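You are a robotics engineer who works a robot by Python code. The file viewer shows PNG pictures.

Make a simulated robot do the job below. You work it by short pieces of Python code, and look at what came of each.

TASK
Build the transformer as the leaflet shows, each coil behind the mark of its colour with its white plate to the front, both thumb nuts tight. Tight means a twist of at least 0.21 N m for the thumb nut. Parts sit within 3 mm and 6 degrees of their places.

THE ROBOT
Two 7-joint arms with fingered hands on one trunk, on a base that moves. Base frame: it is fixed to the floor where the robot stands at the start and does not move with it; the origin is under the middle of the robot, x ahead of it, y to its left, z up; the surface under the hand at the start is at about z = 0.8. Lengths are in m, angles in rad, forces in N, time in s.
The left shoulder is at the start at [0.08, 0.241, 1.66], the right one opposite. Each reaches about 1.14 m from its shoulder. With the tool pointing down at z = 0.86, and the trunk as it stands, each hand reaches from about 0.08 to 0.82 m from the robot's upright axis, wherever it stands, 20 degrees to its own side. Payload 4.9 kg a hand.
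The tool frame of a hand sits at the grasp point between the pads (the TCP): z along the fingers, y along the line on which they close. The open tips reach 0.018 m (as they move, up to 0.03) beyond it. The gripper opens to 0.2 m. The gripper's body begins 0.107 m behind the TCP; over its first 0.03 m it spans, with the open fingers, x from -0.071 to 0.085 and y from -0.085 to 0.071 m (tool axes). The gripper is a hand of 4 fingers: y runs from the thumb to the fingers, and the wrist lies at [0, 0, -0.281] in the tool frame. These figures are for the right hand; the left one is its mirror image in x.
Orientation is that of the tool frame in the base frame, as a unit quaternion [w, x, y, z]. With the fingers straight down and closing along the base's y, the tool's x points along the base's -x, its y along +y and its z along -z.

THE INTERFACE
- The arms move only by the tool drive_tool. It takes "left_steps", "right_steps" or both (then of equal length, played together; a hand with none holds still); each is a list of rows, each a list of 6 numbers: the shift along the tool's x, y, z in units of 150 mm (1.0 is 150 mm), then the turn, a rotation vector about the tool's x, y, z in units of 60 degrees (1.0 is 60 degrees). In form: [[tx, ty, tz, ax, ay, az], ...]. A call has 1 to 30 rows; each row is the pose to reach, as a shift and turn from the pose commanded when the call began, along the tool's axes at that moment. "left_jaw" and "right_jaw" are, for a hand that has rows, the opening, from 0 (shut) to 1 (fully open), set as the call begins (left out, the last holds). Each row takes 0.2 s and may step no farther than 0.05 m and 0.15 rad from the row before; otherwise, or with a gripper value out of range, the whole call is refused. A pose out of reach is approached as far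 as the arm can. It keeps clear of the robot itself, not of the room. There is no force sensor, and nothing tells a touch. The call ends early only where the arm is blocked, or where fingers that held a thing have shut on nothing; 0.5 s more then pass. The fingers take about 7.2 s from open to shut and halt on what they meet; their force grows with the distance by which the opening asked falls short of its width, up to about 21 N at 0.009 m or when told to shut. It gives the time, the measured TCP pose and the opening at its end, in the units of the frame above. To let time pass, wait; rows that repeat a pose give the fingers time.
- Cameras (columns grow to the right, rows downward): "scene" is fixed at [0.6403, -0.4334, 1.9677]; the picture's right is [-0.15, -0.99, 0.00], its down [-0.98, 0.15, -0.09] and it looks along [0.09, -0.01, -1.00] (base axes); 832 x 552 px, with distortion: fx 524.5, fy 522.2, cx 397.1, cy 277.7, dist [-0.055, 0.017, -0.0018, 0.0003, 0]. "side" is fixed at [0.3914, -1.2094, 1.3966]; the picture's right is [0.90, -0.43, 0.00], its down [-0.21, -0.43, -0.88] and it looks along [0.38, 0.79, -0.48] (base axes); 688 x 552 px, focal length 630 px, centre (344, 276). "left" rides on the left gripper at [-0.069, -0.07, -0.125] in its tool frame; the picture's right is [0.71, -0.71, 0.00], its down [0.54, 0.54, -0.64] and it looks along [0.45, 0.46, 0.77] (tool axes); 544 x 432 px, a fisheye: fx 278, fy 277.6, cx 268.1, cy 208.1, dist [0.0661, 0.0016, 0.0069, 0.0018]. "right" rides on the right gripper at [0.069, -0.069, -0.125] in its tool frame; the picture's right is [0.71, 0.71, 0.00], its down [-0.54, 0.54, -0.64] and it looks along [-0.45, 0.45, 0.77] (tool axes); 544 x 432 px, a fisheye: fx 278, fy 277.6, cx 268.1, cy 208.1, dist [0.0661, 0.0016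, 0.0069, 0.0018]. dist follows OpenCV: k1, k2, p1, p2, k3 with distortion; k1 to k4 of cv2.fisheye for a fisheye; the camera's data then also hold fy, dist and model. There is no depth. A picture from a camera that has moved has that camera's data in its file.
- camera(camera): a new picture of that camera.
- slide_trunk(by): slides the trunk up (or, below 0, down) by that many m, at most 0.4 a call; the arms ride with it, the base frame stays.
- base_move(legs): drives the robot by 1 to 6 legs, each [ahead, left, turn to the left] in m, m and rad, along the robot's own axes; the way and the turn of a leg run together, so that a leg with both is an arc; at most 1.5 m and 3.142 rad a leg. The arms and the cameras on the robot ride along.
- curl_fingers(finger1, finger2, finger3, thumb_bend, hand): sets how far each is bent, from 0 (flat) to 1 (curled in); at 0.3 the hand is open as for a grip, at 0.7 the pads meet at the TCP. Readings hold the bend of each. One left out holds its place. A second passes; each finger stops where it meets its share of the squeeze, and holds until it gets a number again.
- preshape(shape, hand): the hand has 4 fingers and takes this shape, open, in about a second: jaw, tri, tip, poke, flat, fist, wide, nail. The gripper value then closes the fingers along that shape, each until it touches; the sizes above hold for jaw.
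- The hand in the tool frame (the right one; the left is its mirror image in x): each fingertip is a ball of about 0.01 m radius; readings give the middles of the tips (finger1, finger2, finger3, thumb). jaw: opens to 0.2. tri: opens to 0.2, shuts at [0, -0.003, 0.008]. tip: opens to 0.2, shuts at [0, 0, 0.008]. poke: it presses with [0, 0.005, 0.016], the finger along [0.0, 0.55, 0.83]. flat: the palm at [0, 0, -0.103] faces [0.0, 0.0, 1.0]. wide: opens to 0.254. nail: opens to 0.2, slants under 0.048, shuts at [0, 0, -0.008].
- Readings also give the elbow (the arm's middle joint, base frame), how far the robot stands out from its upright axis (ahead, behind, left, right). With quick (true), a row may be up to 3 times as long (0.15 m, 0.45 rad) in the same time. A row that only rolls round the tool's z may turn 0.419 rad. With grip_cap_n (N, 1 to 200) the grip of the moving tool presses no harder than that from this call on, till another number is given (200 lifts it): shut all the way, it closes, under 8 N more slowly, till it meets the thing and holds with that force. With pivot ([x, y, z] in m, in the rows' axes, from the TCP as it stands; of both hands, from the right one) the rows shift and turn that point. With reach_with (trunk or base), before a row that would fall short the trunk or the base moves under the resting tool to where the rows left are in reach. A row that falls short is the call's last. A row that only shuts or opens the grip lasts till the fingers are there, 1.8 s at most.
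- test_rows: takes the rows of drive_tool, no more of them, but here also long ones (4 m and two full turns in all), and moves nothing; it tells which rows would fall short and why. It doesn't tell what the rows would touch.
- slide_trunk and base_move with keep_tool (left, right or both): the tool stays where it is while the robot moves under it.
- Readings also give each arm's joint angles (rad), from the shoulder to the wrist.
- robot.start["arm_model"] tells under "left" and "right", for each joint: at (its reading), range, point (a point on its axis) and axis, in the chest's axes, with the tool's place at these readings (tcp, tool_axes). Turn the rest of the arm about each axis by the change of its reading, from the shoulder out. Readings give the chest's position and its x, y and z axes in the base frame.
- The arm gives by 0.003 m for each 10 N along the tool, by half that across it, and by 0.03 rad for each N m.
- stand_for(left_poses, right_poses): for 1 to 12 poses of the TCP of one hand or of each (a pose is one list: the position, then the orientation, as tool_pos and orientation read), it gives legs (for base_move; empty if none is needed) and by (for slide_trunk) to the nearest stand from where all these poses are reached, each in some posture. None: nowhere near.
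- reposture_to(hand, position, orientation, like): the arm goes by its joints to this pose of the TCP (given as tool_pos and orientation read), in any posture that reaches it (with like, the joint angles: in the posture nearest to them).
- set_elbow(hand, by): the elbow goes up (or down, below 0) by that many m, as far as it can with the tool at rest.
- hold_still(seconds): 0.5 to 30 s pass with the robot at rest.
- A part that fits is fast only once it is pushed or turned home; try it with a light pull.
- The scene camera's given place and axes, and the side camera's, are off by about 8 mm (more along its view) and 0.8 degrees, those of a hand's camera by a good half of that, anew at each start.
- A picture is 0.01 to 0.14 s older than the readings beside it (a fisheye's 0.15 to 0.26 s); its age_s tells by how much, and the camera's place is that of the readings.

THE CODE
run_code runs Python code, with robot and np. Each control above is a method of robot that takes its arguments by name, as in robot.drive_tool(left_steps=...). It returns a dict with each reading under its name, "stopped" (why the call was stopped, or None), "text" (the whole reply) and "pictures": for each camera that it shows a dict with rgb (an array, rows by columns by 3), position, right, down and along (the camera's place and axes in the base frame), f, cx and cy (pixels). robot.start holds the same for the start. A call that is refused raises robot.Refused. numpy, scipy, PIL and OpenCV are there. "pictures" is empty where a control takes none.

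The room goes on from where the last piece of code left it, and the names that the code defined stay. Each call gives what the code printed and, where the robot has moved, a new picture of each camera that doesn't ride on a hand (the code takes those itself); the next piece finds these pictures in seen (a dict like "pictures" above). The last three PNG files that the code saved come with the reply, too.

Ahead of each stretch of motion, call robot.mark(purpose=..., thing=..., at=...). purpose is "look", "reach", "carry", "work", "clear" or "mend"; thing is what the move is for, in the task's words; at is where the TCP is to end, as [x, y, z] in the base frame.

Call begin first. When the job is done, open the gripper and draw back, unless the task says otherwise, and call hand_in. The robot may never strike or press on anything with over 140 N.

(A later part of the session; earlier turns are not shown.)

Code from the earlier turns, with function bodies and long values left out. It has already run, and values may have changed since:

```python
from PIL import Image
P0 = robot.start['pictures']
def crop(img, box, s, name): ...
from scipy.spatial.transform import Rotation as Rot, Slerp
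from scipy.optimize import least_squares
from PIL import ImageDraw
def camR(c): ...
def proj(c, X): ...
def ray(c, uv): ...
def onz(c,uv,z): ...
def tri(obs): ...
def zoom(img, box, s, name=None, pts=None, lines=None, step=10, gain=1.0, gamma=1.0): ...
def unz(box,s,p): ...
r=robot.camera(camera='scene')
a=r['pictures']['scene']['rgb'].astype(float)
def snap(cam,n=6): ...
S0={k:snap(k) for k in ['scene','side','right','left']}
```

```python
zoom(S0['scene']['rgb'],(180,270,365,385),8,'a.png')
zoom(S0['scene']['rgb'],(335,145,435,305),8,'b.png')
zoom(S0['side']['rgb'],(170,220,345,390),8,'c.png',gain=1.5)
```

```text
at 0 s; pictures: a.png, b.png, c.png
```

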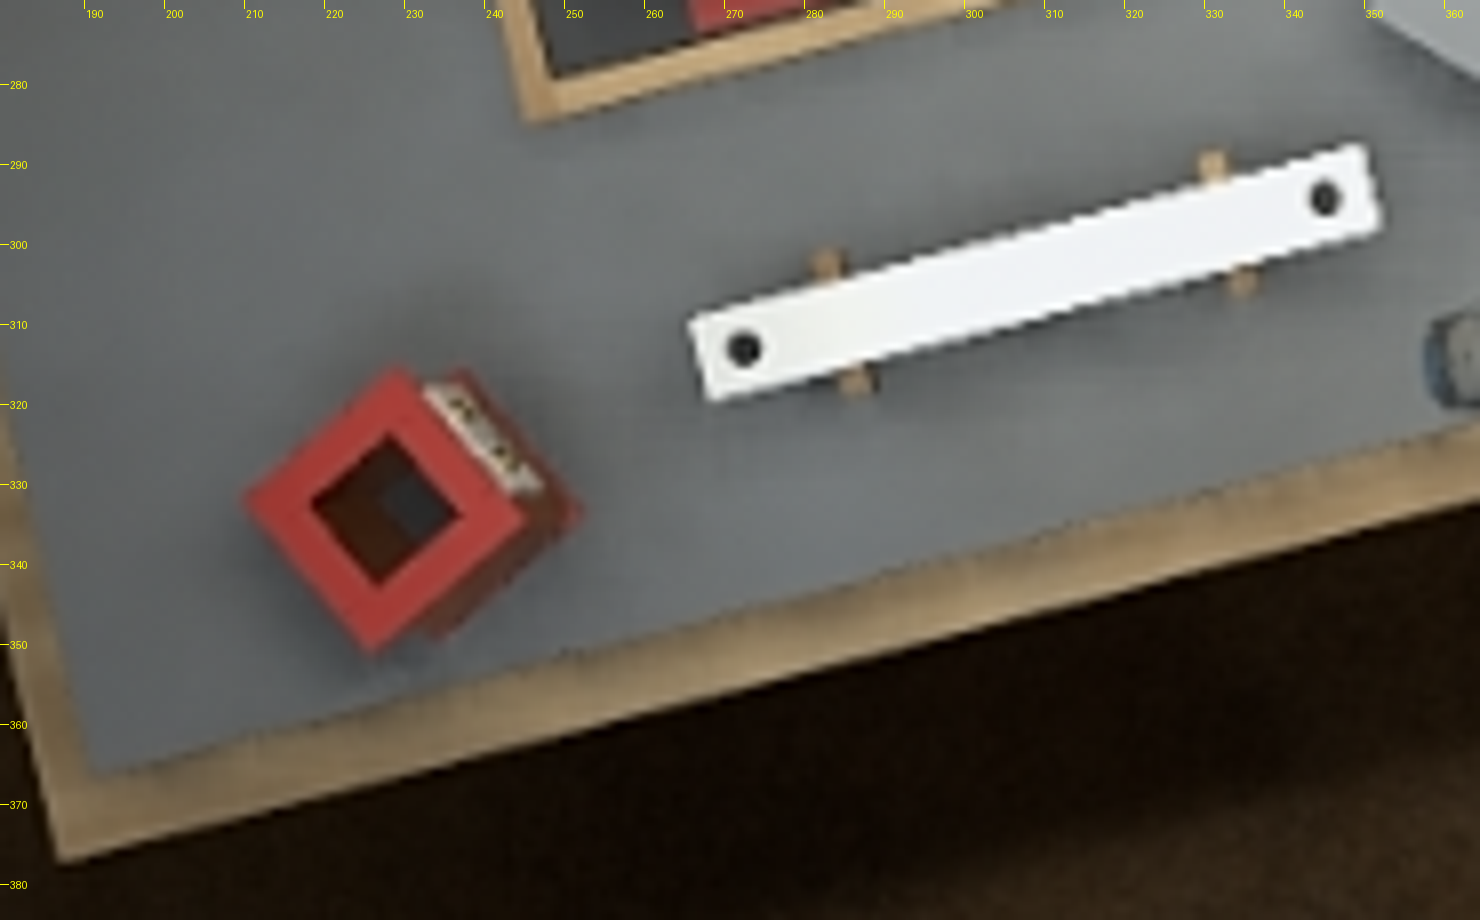

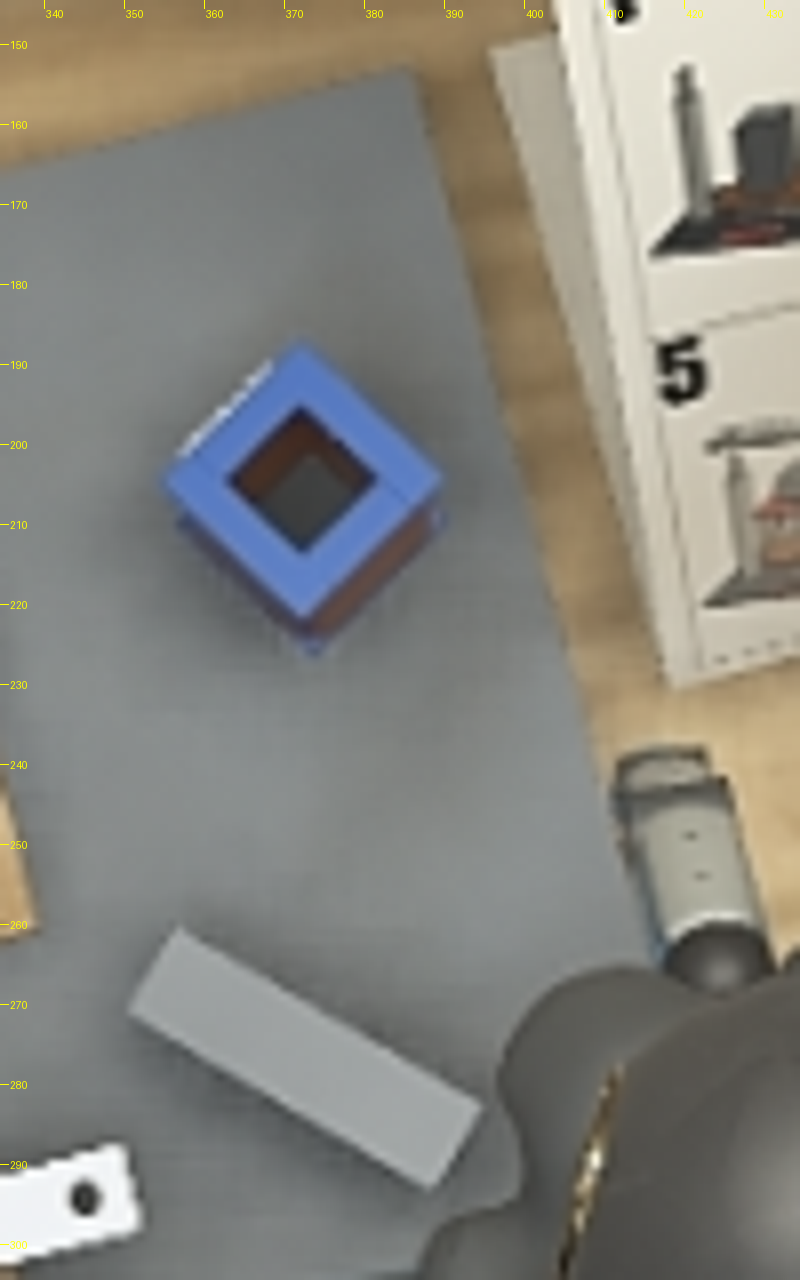

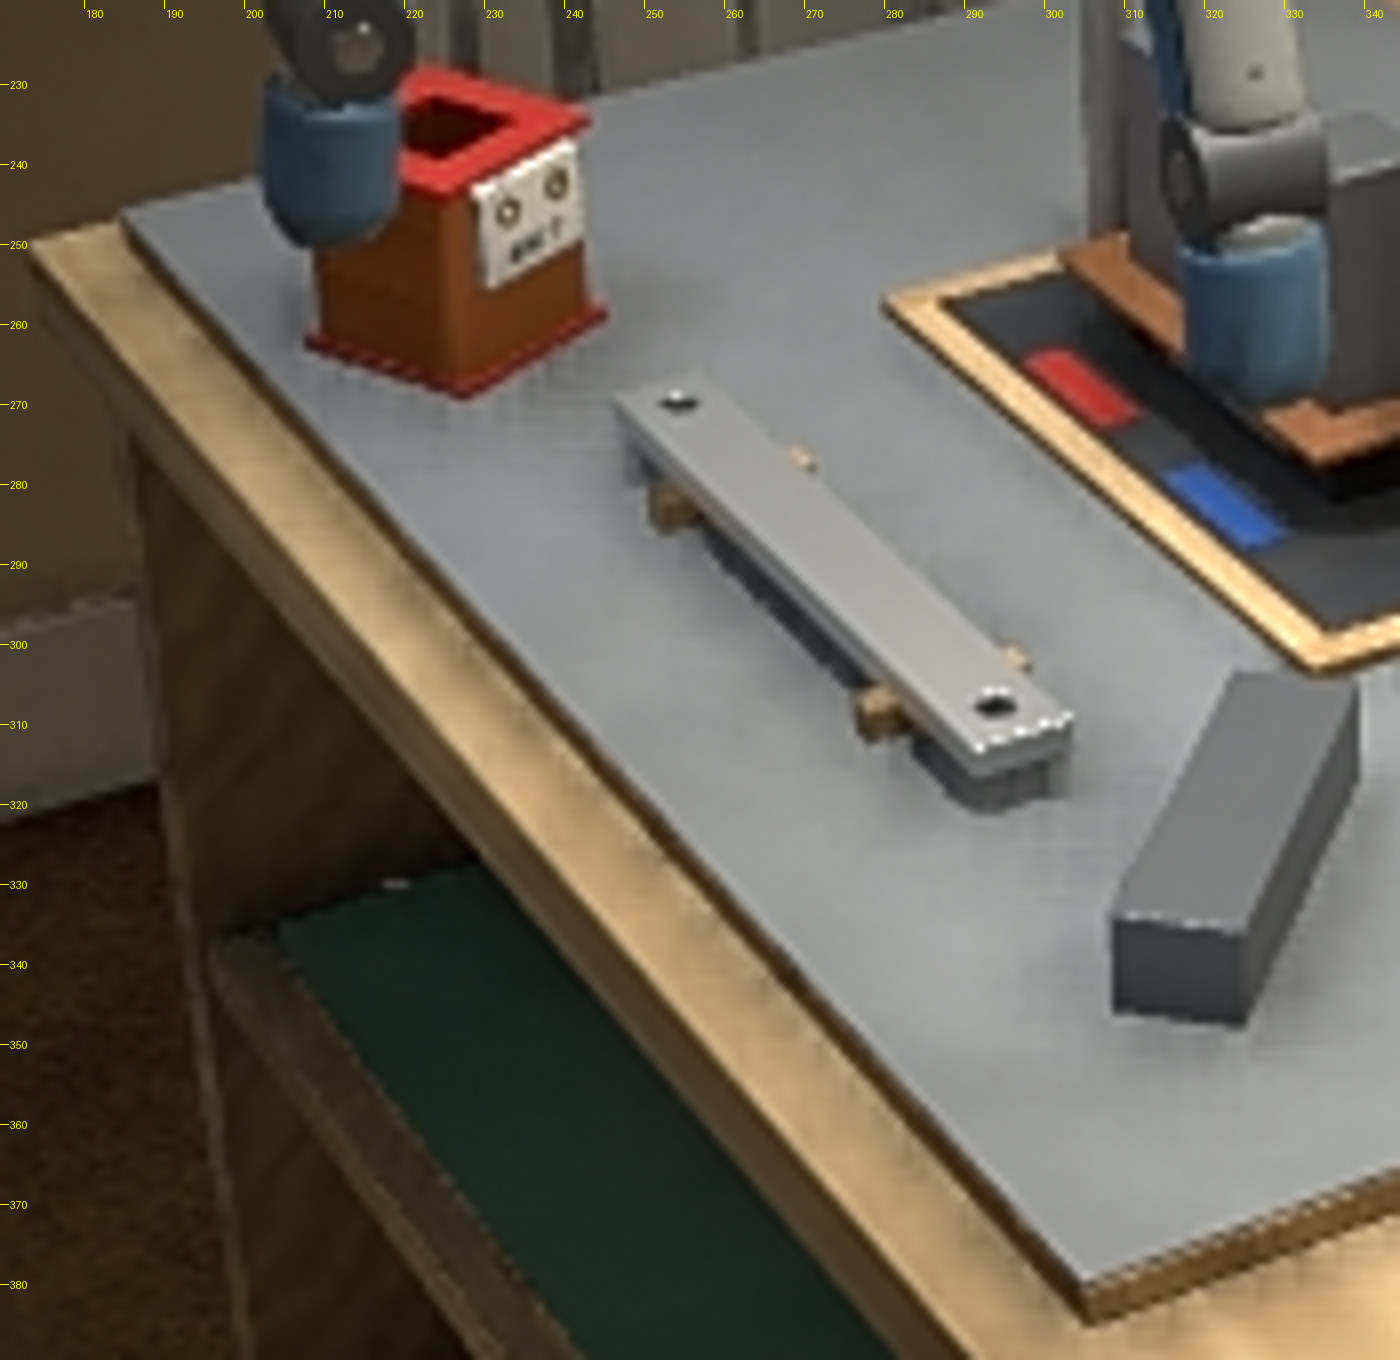

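```python
zoom(S0['right']['rgb'],(140,70,300,280),6,'a.png')
zoom(S0['right']['rgb'],(300,165,460,280),8,'b.png')
zoom(S0['left']['rgb'],(290,0,440,110),8,'c.png',gain=1.3)
```

```text
at 0 s; pictures: a.png, b.png, c.png
```

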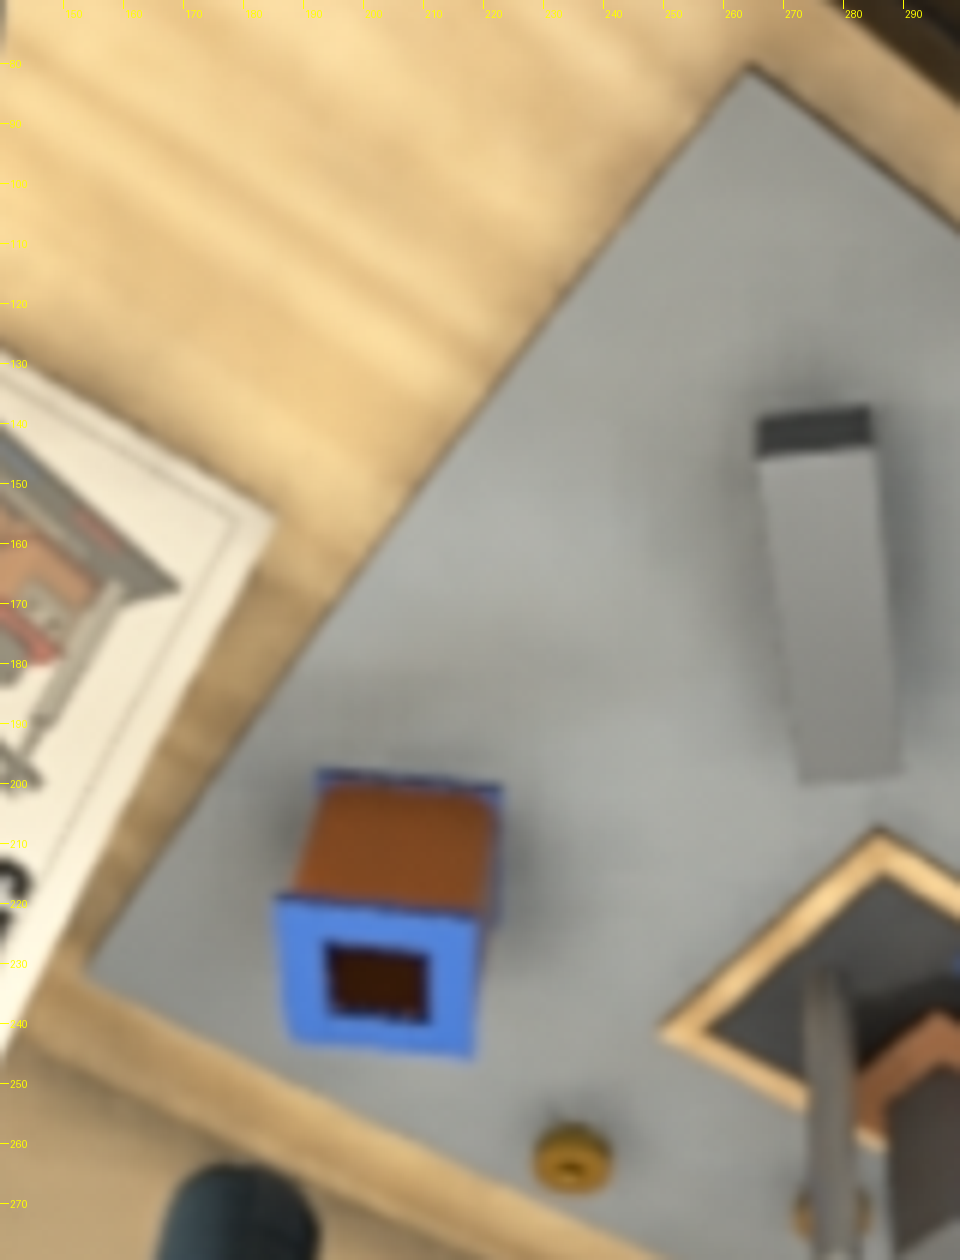

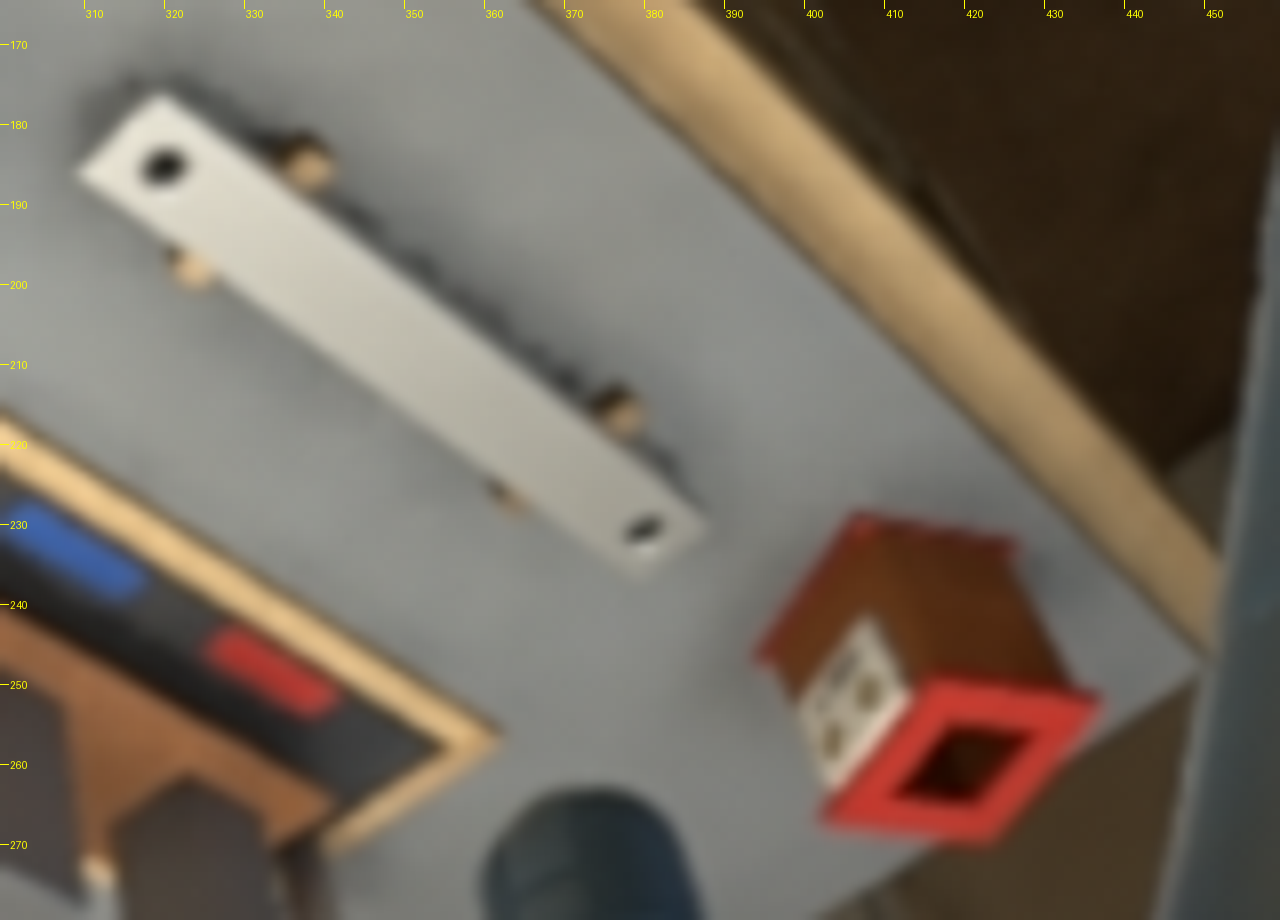

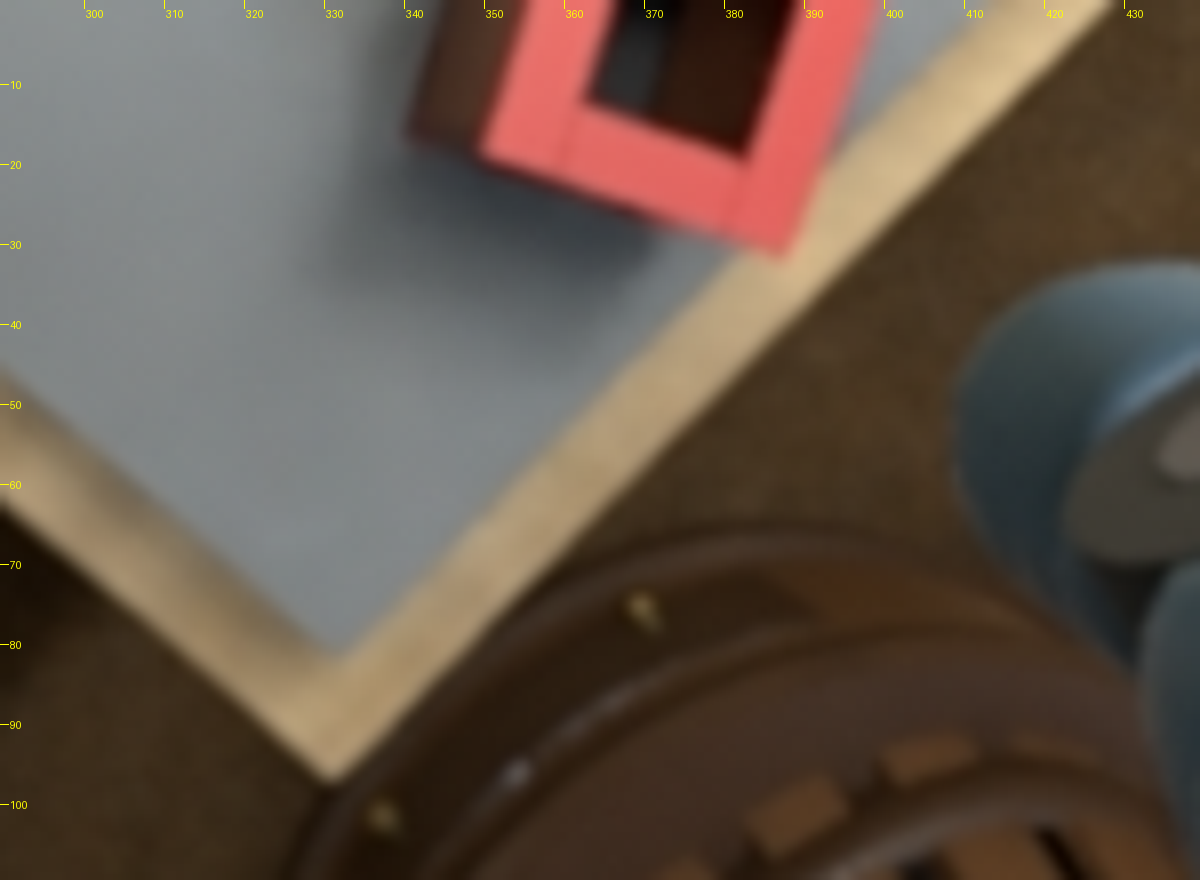

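```python
def q2R(q): return Rot.from_quat([q[1],q[2],q[3],q[0]]).as_matrix()
def R2q(R): q=Rot.from_matrix(R).as_quat(); return [q[3],q[0],q[1],q[2]]
VIEWS={'scene':S0['scene'],'side':S0['side'],'r0':S0['right'],'l0':S0['left']}
OBS=[]
def add(view,box,s,d,sig=0.4):
    for k,p in d.items():
        OBS[:] = [o for o in OBS if not (o[0]==view and o[1]==k)]
        OBS.append((view,k,unz(box,s,p),sig))
add('scene',(220,170),10,dict(foBL=(149,690),foBR=(1079,448),foFR=(1196,906),foFL=(256,1157),fiBL=(200,724),fiBR=(1046,499),fiFR=(1141,880),fiFL=(290,1101),
 lLBL=(342,745),lLBR=(462,714),lLFR=(492,833),lLFL=(370,863),lRBL=(669,660),lRBR=(790,628),lRFR=(822,748),lRFL=(700,778),
 pFL=(394,974),pFR=(950,829),sL=(123,818),sR=(926,608),shL=(158,831),shR=(944,626),n1=(607,416),n2=(957,175),mr=(552,994),mb=(858,913)))
add('r0',(240,195),9,dict(foFR=(417,122),foBR=(85,428),foFL=(1107,558),fiFR=(425,185),fiBR=(157,421),fiFL=(1044,573),
 lRFR=(540,702),lRBR=(441,768),lRBL=(540,820),lRFL=(641,752),lLFR=(790,825),lLBR=(692,884),lLBL=(782,928),lLFL=(880,872),pFR=(505,390),pFL=(918,633),
 sR=(358,876),sL=(963,1135),mb=(622,351),mr=(846,486)))
add('side',(270,190),8,dict(foFL=(82,540),foFR=(518,908),foBR=(912,780),fiFL=(138,541),fiFR=(527,872),fiBR=(848,772),sR=(657,273),shR=(658,364),n1=(793,540),n2=(1110,649),
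 mr=(280,628),mb=(425,746),pFR=(521,700),pFL=(258,494),bS=(970,817),bE=(1206,874),bN=(1298,762),bW=(1068,703),biS=(1047,794),biE=(1173,829),biN=(1224,770),biW=(1100,743),bbS=(961,1040),bbE=(1190,1106)))
add('scene',(335,145),8,dict(bN=(301,341),bE=(444,478),bS=(304,620),bW=(161,481),biN=(300,406),biE=(377,479),biS=(303,553),biW=(228,481),
 yN=(179,926),yE=(483,1106),yS=(431,1190),yW=(128,1010),matBR=(412,64),leaf=(673,690)))
add('r0',(140,70),6,dict(bE=(274,897),bS=(482,918),bW=(474,1059),bN=(290,1042),biE=(324,941),biS=(430,952),biW=(430,1024),biN=(329,1014),
 matFR=(750,70),matBR=(88,970),n2=(572,1167),leaf=(277,517),yE=(757,459),yS=(876,448),yW=(902,774),yN=(800,785),ybE=(757,416),ybS=(870,406),bbE=(316,768),bbS=(503,784)))
add('side',(170,220),8,dict(yS=(1112,915),yE=(1245,930),yN=(1358,682),yW=(1236,672),ybS=(1113,1012),ybE=(1246,1028),rN=(591,118),rE=(447,188),matFL=(120,214),tabFL=(28,243),matFR=(1086,1285),hL=(679,402),hR=(995,705),cFR=(978,750),cBR=(1073,715),cFL=(613,398)))
add('scene',(180,270),8,dict(rN=(397,364),rE=(526,518),rS=(371,655),rW=(241,499),riN=(389,432),riE=(461,515),riS=(379,587),riW=(309,504),cBL=(688,319),cBR=(1364,143),cFR=(1383,227),cFL=(708,403),hL=(744,348),hR=(1325,198),matFL=(95,775),tabFL=(58,864)))
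add('r0',(300,165),8,dict(hR=(164,166),hL=(645,529),cFR=(161,93),cBR=(77,174),cFL=(709,523),cBL=(638,580),rE=(930,680),rS=(1104,700),rW=(992,843),rN=(819,824),riE=(950,725),riS=(1035,733),riW=(970,805),riN=(890,797)))
add('l0',(290,0),8,dict(rW=(479,154),rS=(787,261),riW=(583,100),riS=(748,160),matFL=(337,657),tabFL=(331,786)))
CORR={k:np.zeros(6) for k in ['scene','side','right','left']}
def corr(c,d=None):
    if d is None: d=CORR[c['name']]
    R=camR(c); c2=dict(c); c2['position']=np.array(c['position'])+R.T@d[:3]
    R2=Rot.from_rotvec(d[3:]).as_matrix()@R
    c2['right'],c2['down'],c2['along']=R2
    return c2
KNOWN={}
LEVEL=[['foBL','foBR','foFR','foFL','fiBR','fiFR','fiFL'],['matFL','matFR','matBR','ybE','ybS','bbE','bbS'],['lLBL','lLBR','lLFR','lLFL','lRBL','lRBR','lRFR','lRFL'],['sL','sR'],['shL','shR'],['n1','n2'],
 ['bN','bE','bS','bW','biN','biE','biS','biW','rN','rE','rS','rW','riN','riE','riS','riW'],['yN','yE','yS','yW'],['hL','hR','cBL','cBR','cFR','cFL']]
PTS={}
VD={}
def BA(verbose=True):
    from scipy.sparse import lil_matrix
    cnt={}
    for v,k,uv,s in OBS: cnt.setdefault(k,[]).append((v,uv))
    lv=set(sum(LEVEL,[]))
    names=[k for k in cnt if len(cnt[k])>=2 or k in KNOWN or k in lv]
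    X0=[]
    for k in names:
        if k in KNOWN: X0.append(KNOWN[k][0])
        elif k in PTS: X0.append(PTS[k])
        elif len(cnt[k])>=2: X0.append(tri([(corr(VIEWS[v]),uv) for v,uv in cnt[k]])[0])
        else: X0.append(onz(corr(VIEWS[cnt[k][0][0]]),cnt[k][0][1],0.83))
    cams=list(CORR); hv=[v for v in VIEWS if VIEWS[v]['name'] in('left','right')]
    idx={k:i for i,k in enumerate(names)}
    byv={}
    for v,k,uv,s in OBS:
        if k in idx: byv.setdefault(v,[]).append((idx[k],uv,s))
    byv={v:(np.array([a[0] for a in L]),np.array([a[1] for a in L]),np.array([a[2] for a in L])) for v,L in byv.items()}
    n0=24+6*len(hv)
    def unpack(x): return {c:x[6*i:6*i+6] for i,c in enumerate(cams)},{v:x[24+6*i:30+6*i] for i,v in enumerate(hv)},x[n0:].reshape(-1,3)
    def f(x):
        C,V,X=unpack(x); r=[]
        for v,(I,UV,S) in byv.items():
            c=corr(VIEWS[v],C[VIEWS[v]['name']]+(V[v] if v in V else 0))
            r.append(((proj(c,X[I])-UV)/S[:,None]).ravel())
        for c in cams:
            sg=np.array([.006,.006,.010,.009,.009,.009])*(1 if c in('scene','side') else .55)
            r.append(C[c]/sg)
        for v in hv: r.append(V[v]/np.array([.0003]*3+[.0008]*3))
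        for k,(p,s) in KNOWN.items():
            if k in idx: r.append((X[idx[k]]-p)/s)
        for L in LEVEL:
            z=np.array([X[idx[k],2] for k in L if k in idx]); r.append((z-z.mean())/.0002)
        return np.concatenate(r)
    x0=np.concatenate([np.concatenate([CORR[c] for c in cams]),np.zeros(6*len(hv)),np.ravel(X0)])
    s=least_squares(f,x0,x_scale=.001,loss='soft_l1',f_scale=2.,max_nfev=25)
    C,V,X=unpack(s.x)
    for c in cams: CORR[c]=C[c].copy()
    VD.update(V)
    cov=np.linalg.pinv(s.jac.T@s.jac); sd=np.sqrt(np.diag(cov))
    for k in names: PTS[k]=X[idx[k]].copy()
    global PSD; PSD={k:sd[n0+3*idx[k]:n0+3*idx[k]+3] for k in names}
    for i,c in enumerate(cams): print(c,np.round(CORR[c]*1000,1),'+-',np.round(sd[6*i:6*i+6]*1000,1))
    for v,(I,UV,S) in byv.items():
        e=proj(corr(VIEWS[v],C[VIEWS[v]['name']]+(V[v] if v in V else 0)),X[I])-UV
        print(v,'rms',np.round(np.sqrt((e**2).mean()),2),[(names[i],np.round(q,1).tolist()) for i,q in zip(I,e) if np.abs(q).max()>1], np.round(V[v]*1000,1) if v in V else '')
    if verbose:
        for k in names: print(k,np.round(PTS[k],4),np.round(PSD[k]*1000,1))
np.set_printoptions(suppress=True,linewidth=200)
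BA()
```

```text
scene [-0.3  5.   1.6  1.7  4.9  9.7] +- [4.7 4.5 5.9 4.1 4.3 3.8]
side [-0.5 -2.5  2.4 -3.8  0.2  6.6] +- [4.1 3.9 6.6 3.1 3.4 2.9]
right [-9.4 -1.   5.3 -2.2  8.3  3.3] +- [3.3 2.7 3.5 3.5 3.2 3.1]
left [-3.5 -3.4 -0.5 -2.6  2.7  1.1] +- [3.5 3.3 3.9 4.7 4.7 4.7]
scene rms 0.36 [('shL', [-1.1, -1.5]), ('shR', [-0.5, 1.2])] 
r0 rms 0.57 [('bbE', [3.1, 1.1]), ('bbS', [2.2, 2.7])] [-0.1 -0.   0.  -0.1  0.3  0.2]
side rms 2.26 [('shR', [0.9, 19.7]), ('bbE', [0.7, 1.0]), ('ybS', [0.4, 1.4]), ('ybE', [0.5, 1.8]), ('matFL', [0.1, 2.2]), ('matFR', [0.3, 1.8])] 
l0 rms 0.27 [] [-0.  -0.   0.  -0.1  0.2  0. ]
foBL [ 0.8759 -0.0952  0.8156] [3.9 4.2 4.5]
foBR [ 0.9015 -0.3082  0.8152] [3.7 3.6 4.5]
foFR [ 0.7938 -0.321   0.8148] [3.4 3.4 4.5]
foFL [ 0.7683 -0.1075  0.8151] [3.5 4.  4.5]
fiBR [ 0.8897 -0.2988  0.8152] [3.7 3.6 4.5]
fiFR [ 0.8022 -0.3087  0.8152] [3.4 3.5 4.5]
fiFL [ 0.7806 -0.1157  0.8152] [3.6 3.9 4.5]
lLBL [ 0.84   -0.1603  0.9045] [3.6 3.8 4.1]
lLBR [ 0.843  -0.1868  0.9045] [3.5 3.8 4.1]
lLFR [ 0.817  -0.1893  0.9045] [3.5 3.7 4.1]
lLFL [ 0.8139 -0.1627  0.9045] [3.5 3.7 4.1]
lRBL [ 0.8483 -0.2293  0.9045] [3.5 3.6 4.1]
lRBR [ 0.851  -0.2555  0.9045] [3.5 3.5 4.1]
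lRFR [ 0.8245 -0.2582  0.9045] [3.4 3.5 4.1]
lRFL [ 0.8215 -0.2323  0.9045] [3.5 3.5 4.1]
pFL [ 0.801  -0.1483  0.8396] [3.5 3.9 4.6]
pFR [ 0.8162 -0.2721  0.8379] [3.5 3.6 4.5]
sL [ 0.8242 -0.1262  0.9478] [3.5 3.8 4. ]
sR [ 0.8425 -0.289   0.9478] [3.4 3.4 4. ]
shL [ 0.8355 -0.111   0.8814] [ 6.2  8.  23.2]
shR [ 0.8494 -0.2811  0.8816] [ 4.7  5.  23.2]
n1 [ 0.9212 -0.2068  0.8271] [3.9 3.9 4.6]
n2 [ 0.9638 -0.2908  0.827 ] [4.  3.7 4.6]
mr [ 0.7953 -0.177   0.8167] [3.5 3.8 4.7]
mb [ 0.8038 -0.2462  0.8163] [3.5 3.6 4.6]
bS [ 0.8583 -0.4069  0.8686] [3.5 3.4 4.2]
bE [ 0.8914 -0.4496  0.8686] [3.6 3.5 4.2]
bN [ 0.9345 -0.4162  0.8686] [3.8 3.5 4.2]
bW [ 0.9018 -0.3742  0.8687] [3.7 3.5 4.2]
biS [ 0.877  -0.4085  0.8687] [3.6 3.4 4.2]
biE [ 0.8943 -0.4313  0.8686] [3.6 3.4 4.2]
biN [ 0.9172 -0.414   0.8686] [3.7 3.5 4.2]
biW [ 0.8994 -0.3919  0.8686] [3.7 3.5 4.2]
bbS [ 0.868  -0.3963  0.8018] [3.9 4.1 4.7]
bbE [ 0.8992 -0.4413  0.8018] [3.9 4.  4.7]
yN [ 0.7867 -0.3593  0.8329] [3.4 3.4 4.3]
yE [ 0.7259 -0.4355  0.8329] [3.2 3.3 4.3]
yS [ 0.7044 -0.4183  0.8328] [3.2 3.3 4.3]
yW [ 0.765  -0.343   0.8329] [3.3 3.4 4.3]
matBR [ 1.0291 -0.4563  0.8018] [4.4 3.8 4.7]
leaf [ 0.8385 -0.5045  0.8011] [3.8 3.5 5.2]
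matFR [ 0.6673 -0.4949  0.8019] [3.2 3.4 4.7]
ybE [ 0.7288 -0.4312  0.8019] [3.3 3.4 4.7]
ybS [ 0.707  -0.4129  0.8013] [3.3 3.5 4.7]
rN [ 0.7038 -0.0813  0.8686] [3.4 3.9 4.2]
rE [ 0.6592 -0.1102  0.8686] [3.4 3.8 4.2]
matFL [0.605  0.0372 0.8025] [3.7 4.4 4.7]
tabFL [0.5825 0.0541 0.7964] [3.7 4.5 4.8]
hL [ 0.6975 -0.1626  0.8271] [3.4 3.7 4.4]
hR [ 0.7159 -0.325   0.8271] [3.2 3.3 4.4]
cFR [ 0.7058 -0.3394  0.827 ] [3.2 3.3 4.4]
cBR [ 0.7295 -0.3363  0.8271] [3.3 3.4 4.4]
cFL [ 0.6844 -0.1519  0.827 ] [3.4 3.7 4.4]
rS [ 0.6296 -0.0652  0.8686] [3.4 3.9 4.2]
rW [ 0.6749 -0.0354  0.8687] [3.5 4.  4.2]
riN [ 0.6863 -0.0767  0.8687] [3.4 3.9 4.2]
riE [ 0.6625 -0.0927  0.8687] [3.4 3.9 4.2]
riS [ 0.6471 -0.0695  0.8687] [3.4 3.9 4.2]
riW [ 0.6714 -0.0539  0.8686] [3.4 4.  4.2]
cBL [ 0.7077 -0.1483  0.8271] [3.4 3.7 4.4]
at 0 s; pictures: none, as the robot has not moved
```

```python
LEVEL[1]=['matFL','matFR','matBR']
PTS['shL']=onz(corr(VIEWS['scene']),unz((220,170),10,(158,831)),0.925)
PTS['shR']=onz(corr(VIEWS['scene']),unz((220,170),10,(944,626)),0.925)
BA(False);BA()
```

```text
scene [-1.4  2.9 -3.4 10.7  4.4  5.3] +- [4.6 4.3 5.9 4.  4.2 3.6]
side [-4.5 -4.4  7.9 -5.   3.5  1.5] +- [3.9 3.8 6.5 2.6 3.2 2.8]
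right [-5.1 -1.3  0.5 -3.2  4.6  0.5] +- [2.9 2.7 3.3 3.3 3.  2.9]
left [-0.3  1.1  2.7  0.3  0.9 -0.1] +- [3.  2.9 3.8 4.5 4.5 4.6]
scene rms 0.18 [] 
r0 rms 0.24 [] [-0.  -0.   0.  -0.1  0.1  0. ]
side rms 0.22 [] 
l0 rms 0.14 [] [-0.  0.  0.  0.  0. -0.]
scene [-1.4  2.9 -3.4 10.7  4.4  5.3] +- [4.6 4.3 5.9 4.  4.2 3.6]
side [-4.5 -4.4  7.9 -5.   3.5  1.5] +- [3.9 3.8 6.5 2.6 3.2 2.8]
right [-5.1 -1.3  0.5 -3.2  4.6  0.5] +- [2.9 2.7 3.3 3.3 3.  2.9]
left [-0.3  1.1  2.7  0.3  0.9 -0.1] +- [3.  2.9 3.8 4.5 4.5 4.6]
scene rms 0.18 [] 
r0 rms 0.24 [] [-0.  -0.   0.  -0.1  0.1  0. ]
side rms 0.22 [] 
l0 rms 0.14 [] [-0.  0.  0.  0.  0. -0.]
foBL [ 0.8687 -0.0941  0.8201] [3.4 3.7 4.3]
foBR [ 0.8928 -0.3072  0.8201] [3.3 3.2 4.3]
foFR [ 0.7859 -0.3196  0.82  ] [3.  3.1 4.3]
foFL [ 0.7612 -0.106   0.82  ] [3.1 3.6 4.3]
fiBR [ 0.8812 -0.2979  0.8201] [3.3 3.2 4.3]
fiFR [ 0.7944 -0.3074  0.8201] [3.  3.1 4.3]
fiFL [ 0.7734 -0.1142  0.8201] [3.1 3.5 4.3]
lLBL [ 0.8344 -0.1574  0.906 ] [3.1 3.4 3.9]
lLBR [ 0.8374 -0.1837  0.906 ] [3.1 3.3 3.9]
lLFR [ 0.8111 -0.1864  0.906 ] [3.  3.2 3.9]
lLFL [ 0.8083 -0.1597  0.906 ] [3.1 3.3 3.9]
lRBL [ 0.8425 -0.2268  0.906 ] [3.1 3.2 3.9]
lRBR [ 0.8451 -0.2529  0.906 ] [3.1 3.1 3.9]
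lRFR [ 0.8186 -0.2557  0.906 ] [3.  3.1 3.9]
lRFL [ 0.8157 -0.2297  0.906 ] [3.  3.1 3.9]
pFL [ 0.794  -0.1466  0.8438] [3.1 3.5 4.3]
pFR [ 0.8085 -0.2709  0.8426] [3.1 3.2 4.3]
sL [ 0.8182 -0.1244  0.9512] [3.1 3.4 3.8]
sR [ 0.8357 -0.2875  0.9511] [3.  3.1 3.8]
shL [ 0.8179 -0.1245  0.9294] [3.1 3.4 3.9]
shR [ 0.836  -0.2872  0.9294] [3.1 3.1 3.9]
n1 [ 0.9128 -0.206   0.832 ] [3.4 3.5 4.4]
n2 [ 0.9547 -0.2902  0.832 ] [3.6 3.3 4.4]
mr [ 0.7879 -0.1755  0.8212] [3.1 3.4 4.4]
mb [ 0.7961 -0.245   0.8212] [3.1 3.2 4.4]
bS [ 0.8501 -0.4056  0.8728] [3.1 3.1 4. ]
bE [ 0.8828 -0.4483  0.8729] [3.2 3.1 4. ]
bN [ 0.9257 -0.4151  0.8729] [3.4 3.2 4. ]
bW [ 0.8935 -0.3731  0.8729] [3.2 3.1 4. ]
biS [ 0.8687 -0.4073  0.8729] [3.2 3.1 4. ]
biE [ 0.8858 -0.43    0.8729] [3.2 3.1 4. ]
biN [ 0.9085 -0.4128  0.8729] [3.3 3.1 4. ]
biW [ 0.891  -0.3908  0.8729] [3.2 3.1 4. ]
bbS [ 0.8507 -0.4061  0.8168] [3.3 3.3 4.5]
bbE [ 0.8827 -0.4489  0.8172] [3.4 3.3 4.4]
yN [ 0.7785 -0.3586  0.8386] [3.  3.  4.1]
yE [ 0.7181 -0.4342  0.8385] [2.9 3.  4.1]
yS [ 0.6968 -0.417   0.8385] [2.8 3.  4.1]
yW [ 0.7571 -0.3421  0.8385] [2.9 3.  4.1]
matBR [ 1.0148 -0.456   0.8135] [4.  3.4 4.3]
leaf [ 0.8279 -0.5033  0.8101] [3.4 3.2 4.9]
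matFR [ 0.6588 -0.4953  0.8135] [2.8 3.  4.3]
ybE [ 0.7182 -0.4345  0.8154] [2.9 3.1 4.4]
ybS [ 0.697  -0.4166  0.8144] [2.9 3.1 4.4]
rN [ 0.6974 -0.079   0.8728] [3.  3.5 4. ]
rE [ 0.6528 -0.1077  0.8729] [3.  3.4 4. ]
matFL [0.5997 0.0381 0.8135] [3.3 3.9 4.3]
tabFL [0.5764 0.0561 0.8025] [3.4 4.1 4.6]
hL [ 0.6907 -0.1606  0.8317] [3.  3.3 4.2]
hR [ 0.7087 -0.3232  0.8317] [2.9 3.  4.2]
cFR [ 0.6986 -0.3377  0.8316] [2.9 3.  4.2]
cBR [ 0.7222 -0.3346  0.8317] [2.9 3.  4.2]
cFL [ 0.6776 -0.1498  0.8316] [3.  3.3 4.2]
rS [ 0.6231 -0.0625  0.8728] [3.1 3.5 4. ]
rW [ 0.6682 -0.033   0.8729] [3.1 3.6 4. ]
riN [ 0.6797 -0.0743  0.8729] [3.1 3.5 4. ]
riE [ 0.656  -0.0901  0.8729] [3.  3.5 4. ]
riS [ 0.6405 -0.0668  0.8729] [3.1 3.5 4. ]
riW [ 0.6646 -0.0513  0.8729] [3.  3.5 4. ]
cBL [ 0.7007 -0.1464  0.8316] [3.  3.3 4.2]
at 0 s; pictures: none, as the robot has not moved
```

```python
cs=corr(VIEWS['scene']); cd=corr(VIEWS['side']); cr=corr(VIEWS['r0'])
print('leaflet top-left',tri([(cs,unz((395,60),5,(32,328))),(cd,unz((400,180),3.5,(332,15)))]))
print('leaflet back foot',onz(cs,unz((335,145),8,(490,50)),0.805))
print('table back-left',tri([(cs,(146,189)),(cd,unz((270,190),8,(620,153)))]))
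for uv in [(146,189),(250,163),(390,125)]: print('wall foot',onz(cs,uv,0.805))
w0=onz(cs,(250,163),0.805); n=np.array([np.cos(np.radians(6.2)),np.sin(np.radians(6.2)),0])
for uv in [(0,55),(100,28),(195,2)]:
    d=ray(cs,uv); p=cs['position']; t=(w0-p)@n/(d@n); print('shelf back',p+t*d)
zs=(p+t*d)[2]
for uv in [(0,185),(300,108),(600,35),(0,205),(300,128),(600,52)]: print('shelf front',onz(cs,uv,zs))
Rdown=np.diag([-1.,1,-1])
def Rz(a): return Rot.from_euler('z',a,degrees=True).as_matrix()
def Rtool(psi,tilt=0,tx=0): return Rz(psi)@Rdown@Rot.from_euler('y',tilt,degrees=True).as_matrix()@Rot.from_euler('x',tx,degrees=True).as_matrix()
poses=[[0.66,-0.07,0.875]+R2q(Rtool(33)),[0.823,-0.172,0.99]+R2q(Rtool(-84)),[0.888,-0.41,0.875]+R2q(Rtool(-232)),[0.955,-0.29,0.835]+R2q(Rtool(-84)),[0.913,-0.206,0.835]+R2q(Rtool(-84)),[0.70,-0.24,0.84]+R2q(Rtool(-84))]
print(robot.stand_for(right_poses=poses)['text'])
zoom(S0['scene']['rgb'],(0,0,420,260),3,'a.png',step=50)
zoom(S0['side']['rgb'],(190,0,390,280),5,'b.png',gain=1.5,step=20)
zoom(S0['scene']['rgb'],(345,225,515,375),7,'c.png')
```

```text
leaflet top-left (array([ 0.97789953, -0.48409249,  1.06801562]), [array([-0.1,  0.3]), array([ 0.4, -0.1])])
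leaflet back foot [ 1.01947022 -0.47942195  0.805     ]
table back-left (array([1.01454989, 0.10174581, 0.80384295]), [array([-0.2,  1. ]), array([ 0.9, -0.1])])
wall foot [1.01634217 0.10048323 0.805     ]
wall foot [ 1.0404658  -0.14561548  0.805     ]
wall foot [ 1.08172085 -0.4751494   0.805     ]
shelf back [1.02427115 0.00345879 1.37810358]
shelf back [ 1.03805187 -0.12339489  1.37827649]
shelf back [ 1.05103902 -0.24294365  1.37992704]
shelf front [0.86128825 0.01339389 1.37992704]
shelf front [ 0.89868916 -0.3524948   1.37992704]
shelf front [ 0.93779924 -0.71736841  1.37992704]
shelf front [0.837157   0.01523828 1.37992704]
shelf front [ 0.87458767 -0.34947588  1.37992704]
shelf front [ 0.91668877 -0.71332007  1.37992704]
legs: [[0.225, 0.0, 0.0]]
by: -0.3
at 0 s; pictures: scene, side, a.png, b.png, c.png
```

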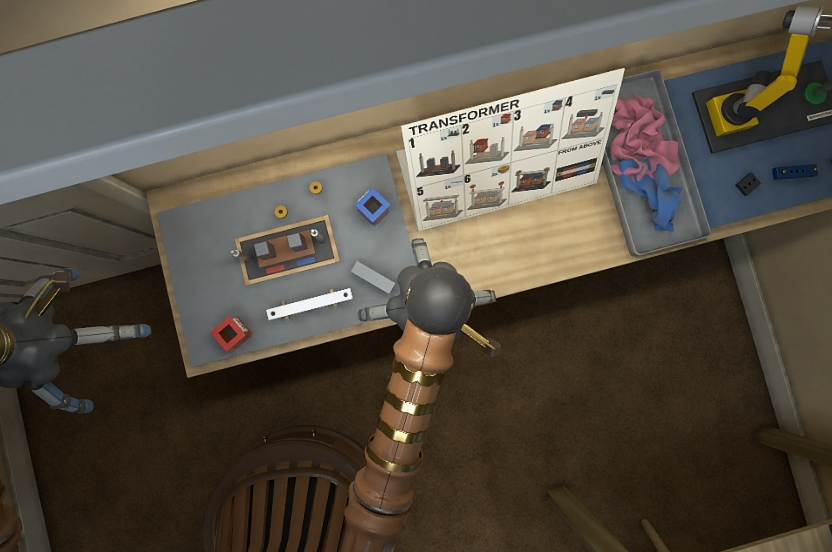

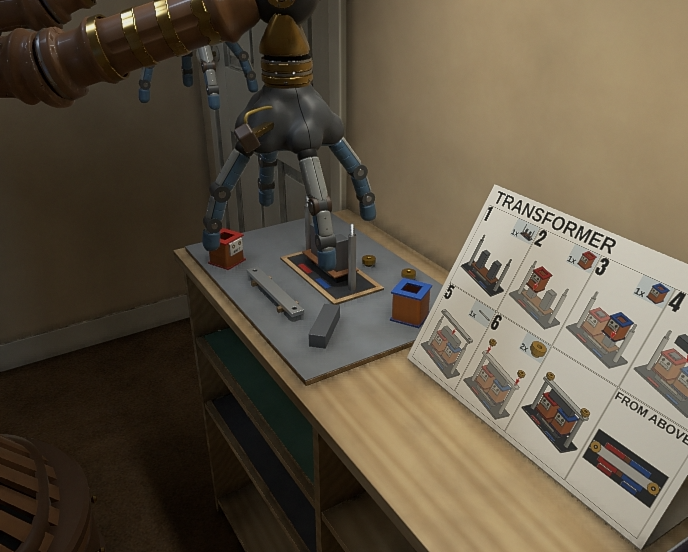

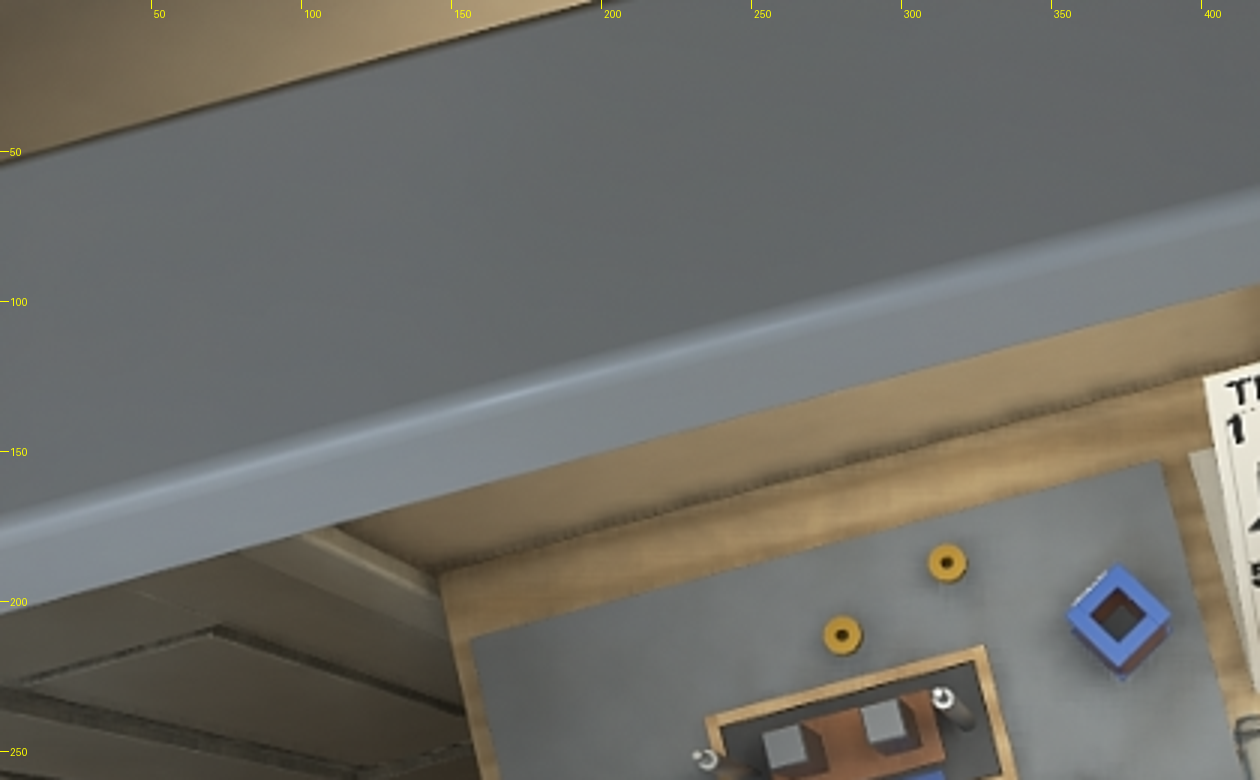

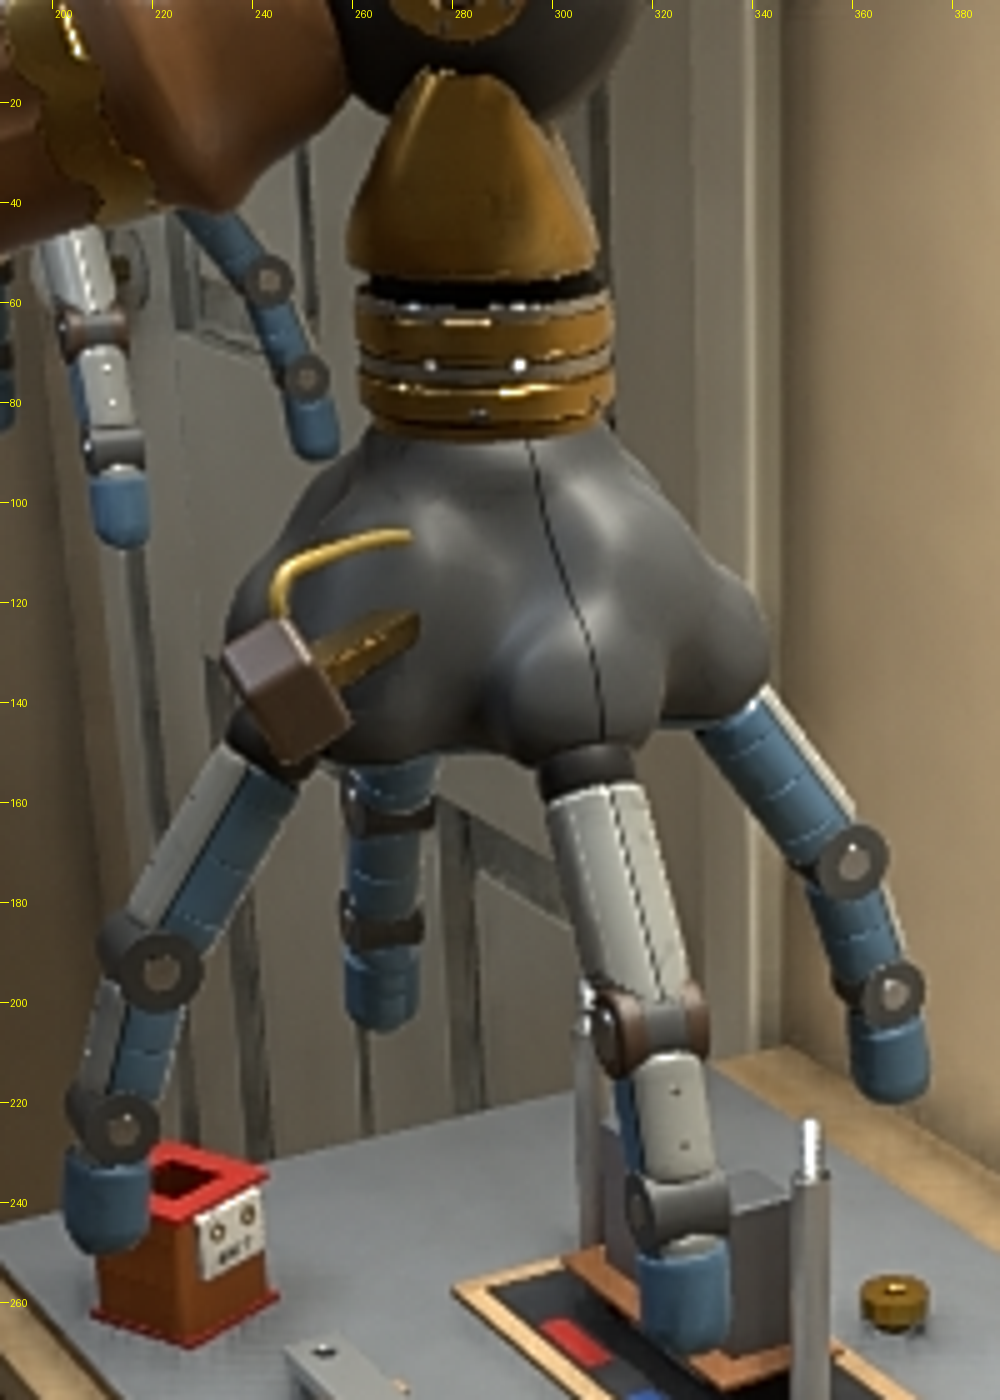

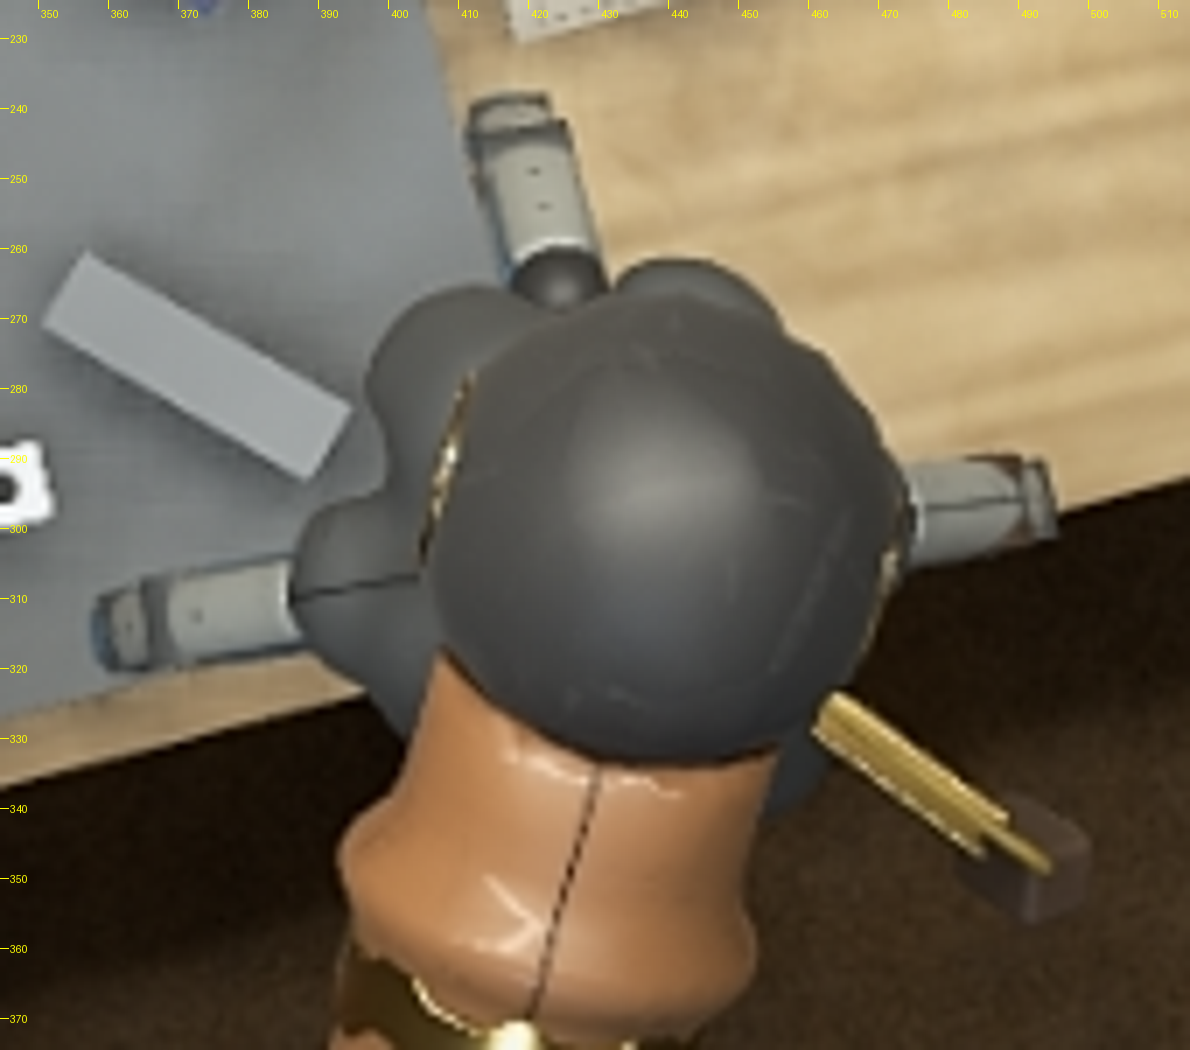

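```python
st=robot.start
def tipsW(rd,h='right'):
    return np.array(rd[h+'_tool_pos'])+np.array(rd[h+'_fingertips'])@q2R(rd[h+'_orientation']).T
for h in ['right','left']:
    for n_,p in zip(['f1','f2','f3','th'],tipsW(st,h)): KNOWN[h[0]+'0'+n_]=(p,0.0007)
add('side',(190,0),5,dict(r0f1=(106,1212),r0th=(683,1305),r0f3=(890,1061),r0f2=(382,994),l0th=(121,520),l0f3=(314,434)),0.6)
add('r0',(0,0),2.5,dict(r0f3=(450,692),r0f2=(935,694),r0th=(292,180),r0f1=(1107,190)),1.5)
for h,v in (('r','r0'),('l','l0')):
    for n_ in ['f1','f2','f3','th']: print(h,n_,np.round((proj(corr(VIEWS[v]),KNOWN[h+'0'+n_][0])[0]+.5)*2.5), np.round((proj(corr(VIEWS['side']),KNOWN[h+'0'+n_][0])[0]+.5-[190,0])*5))
cl=corr(VIEWS['l0'])
for uv in [(285,380),(780,660),(420,80),(835,615)]: print(onz(cl,unz((0,0),2.5,uv),0.0))
```

```text
r f1 [1091.  188.] [ 113. 1222.]
r f2 [930. 679.] [ 382. 1008.]
r f3 [453. 679.] [ 887. 1079.]
r th [303. 174.] [ 687. 1322.]
l f1 [279. 163.] [302. 446.]
l f2 [435. 677.] [-21. 418.]
l f3 [919. 675.] [-238.  497.]
l th [1084.  167.] [110. 528.]
[0.88433157 1.083968   0.        ]
[-0.58664562  0.92519105  0.        ]
[0.99153426 0.38463772 0.        ]
[-0.54365692  0.69798392  0.        ]
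at 0 s; pictures: none, as the robot has not moved
```

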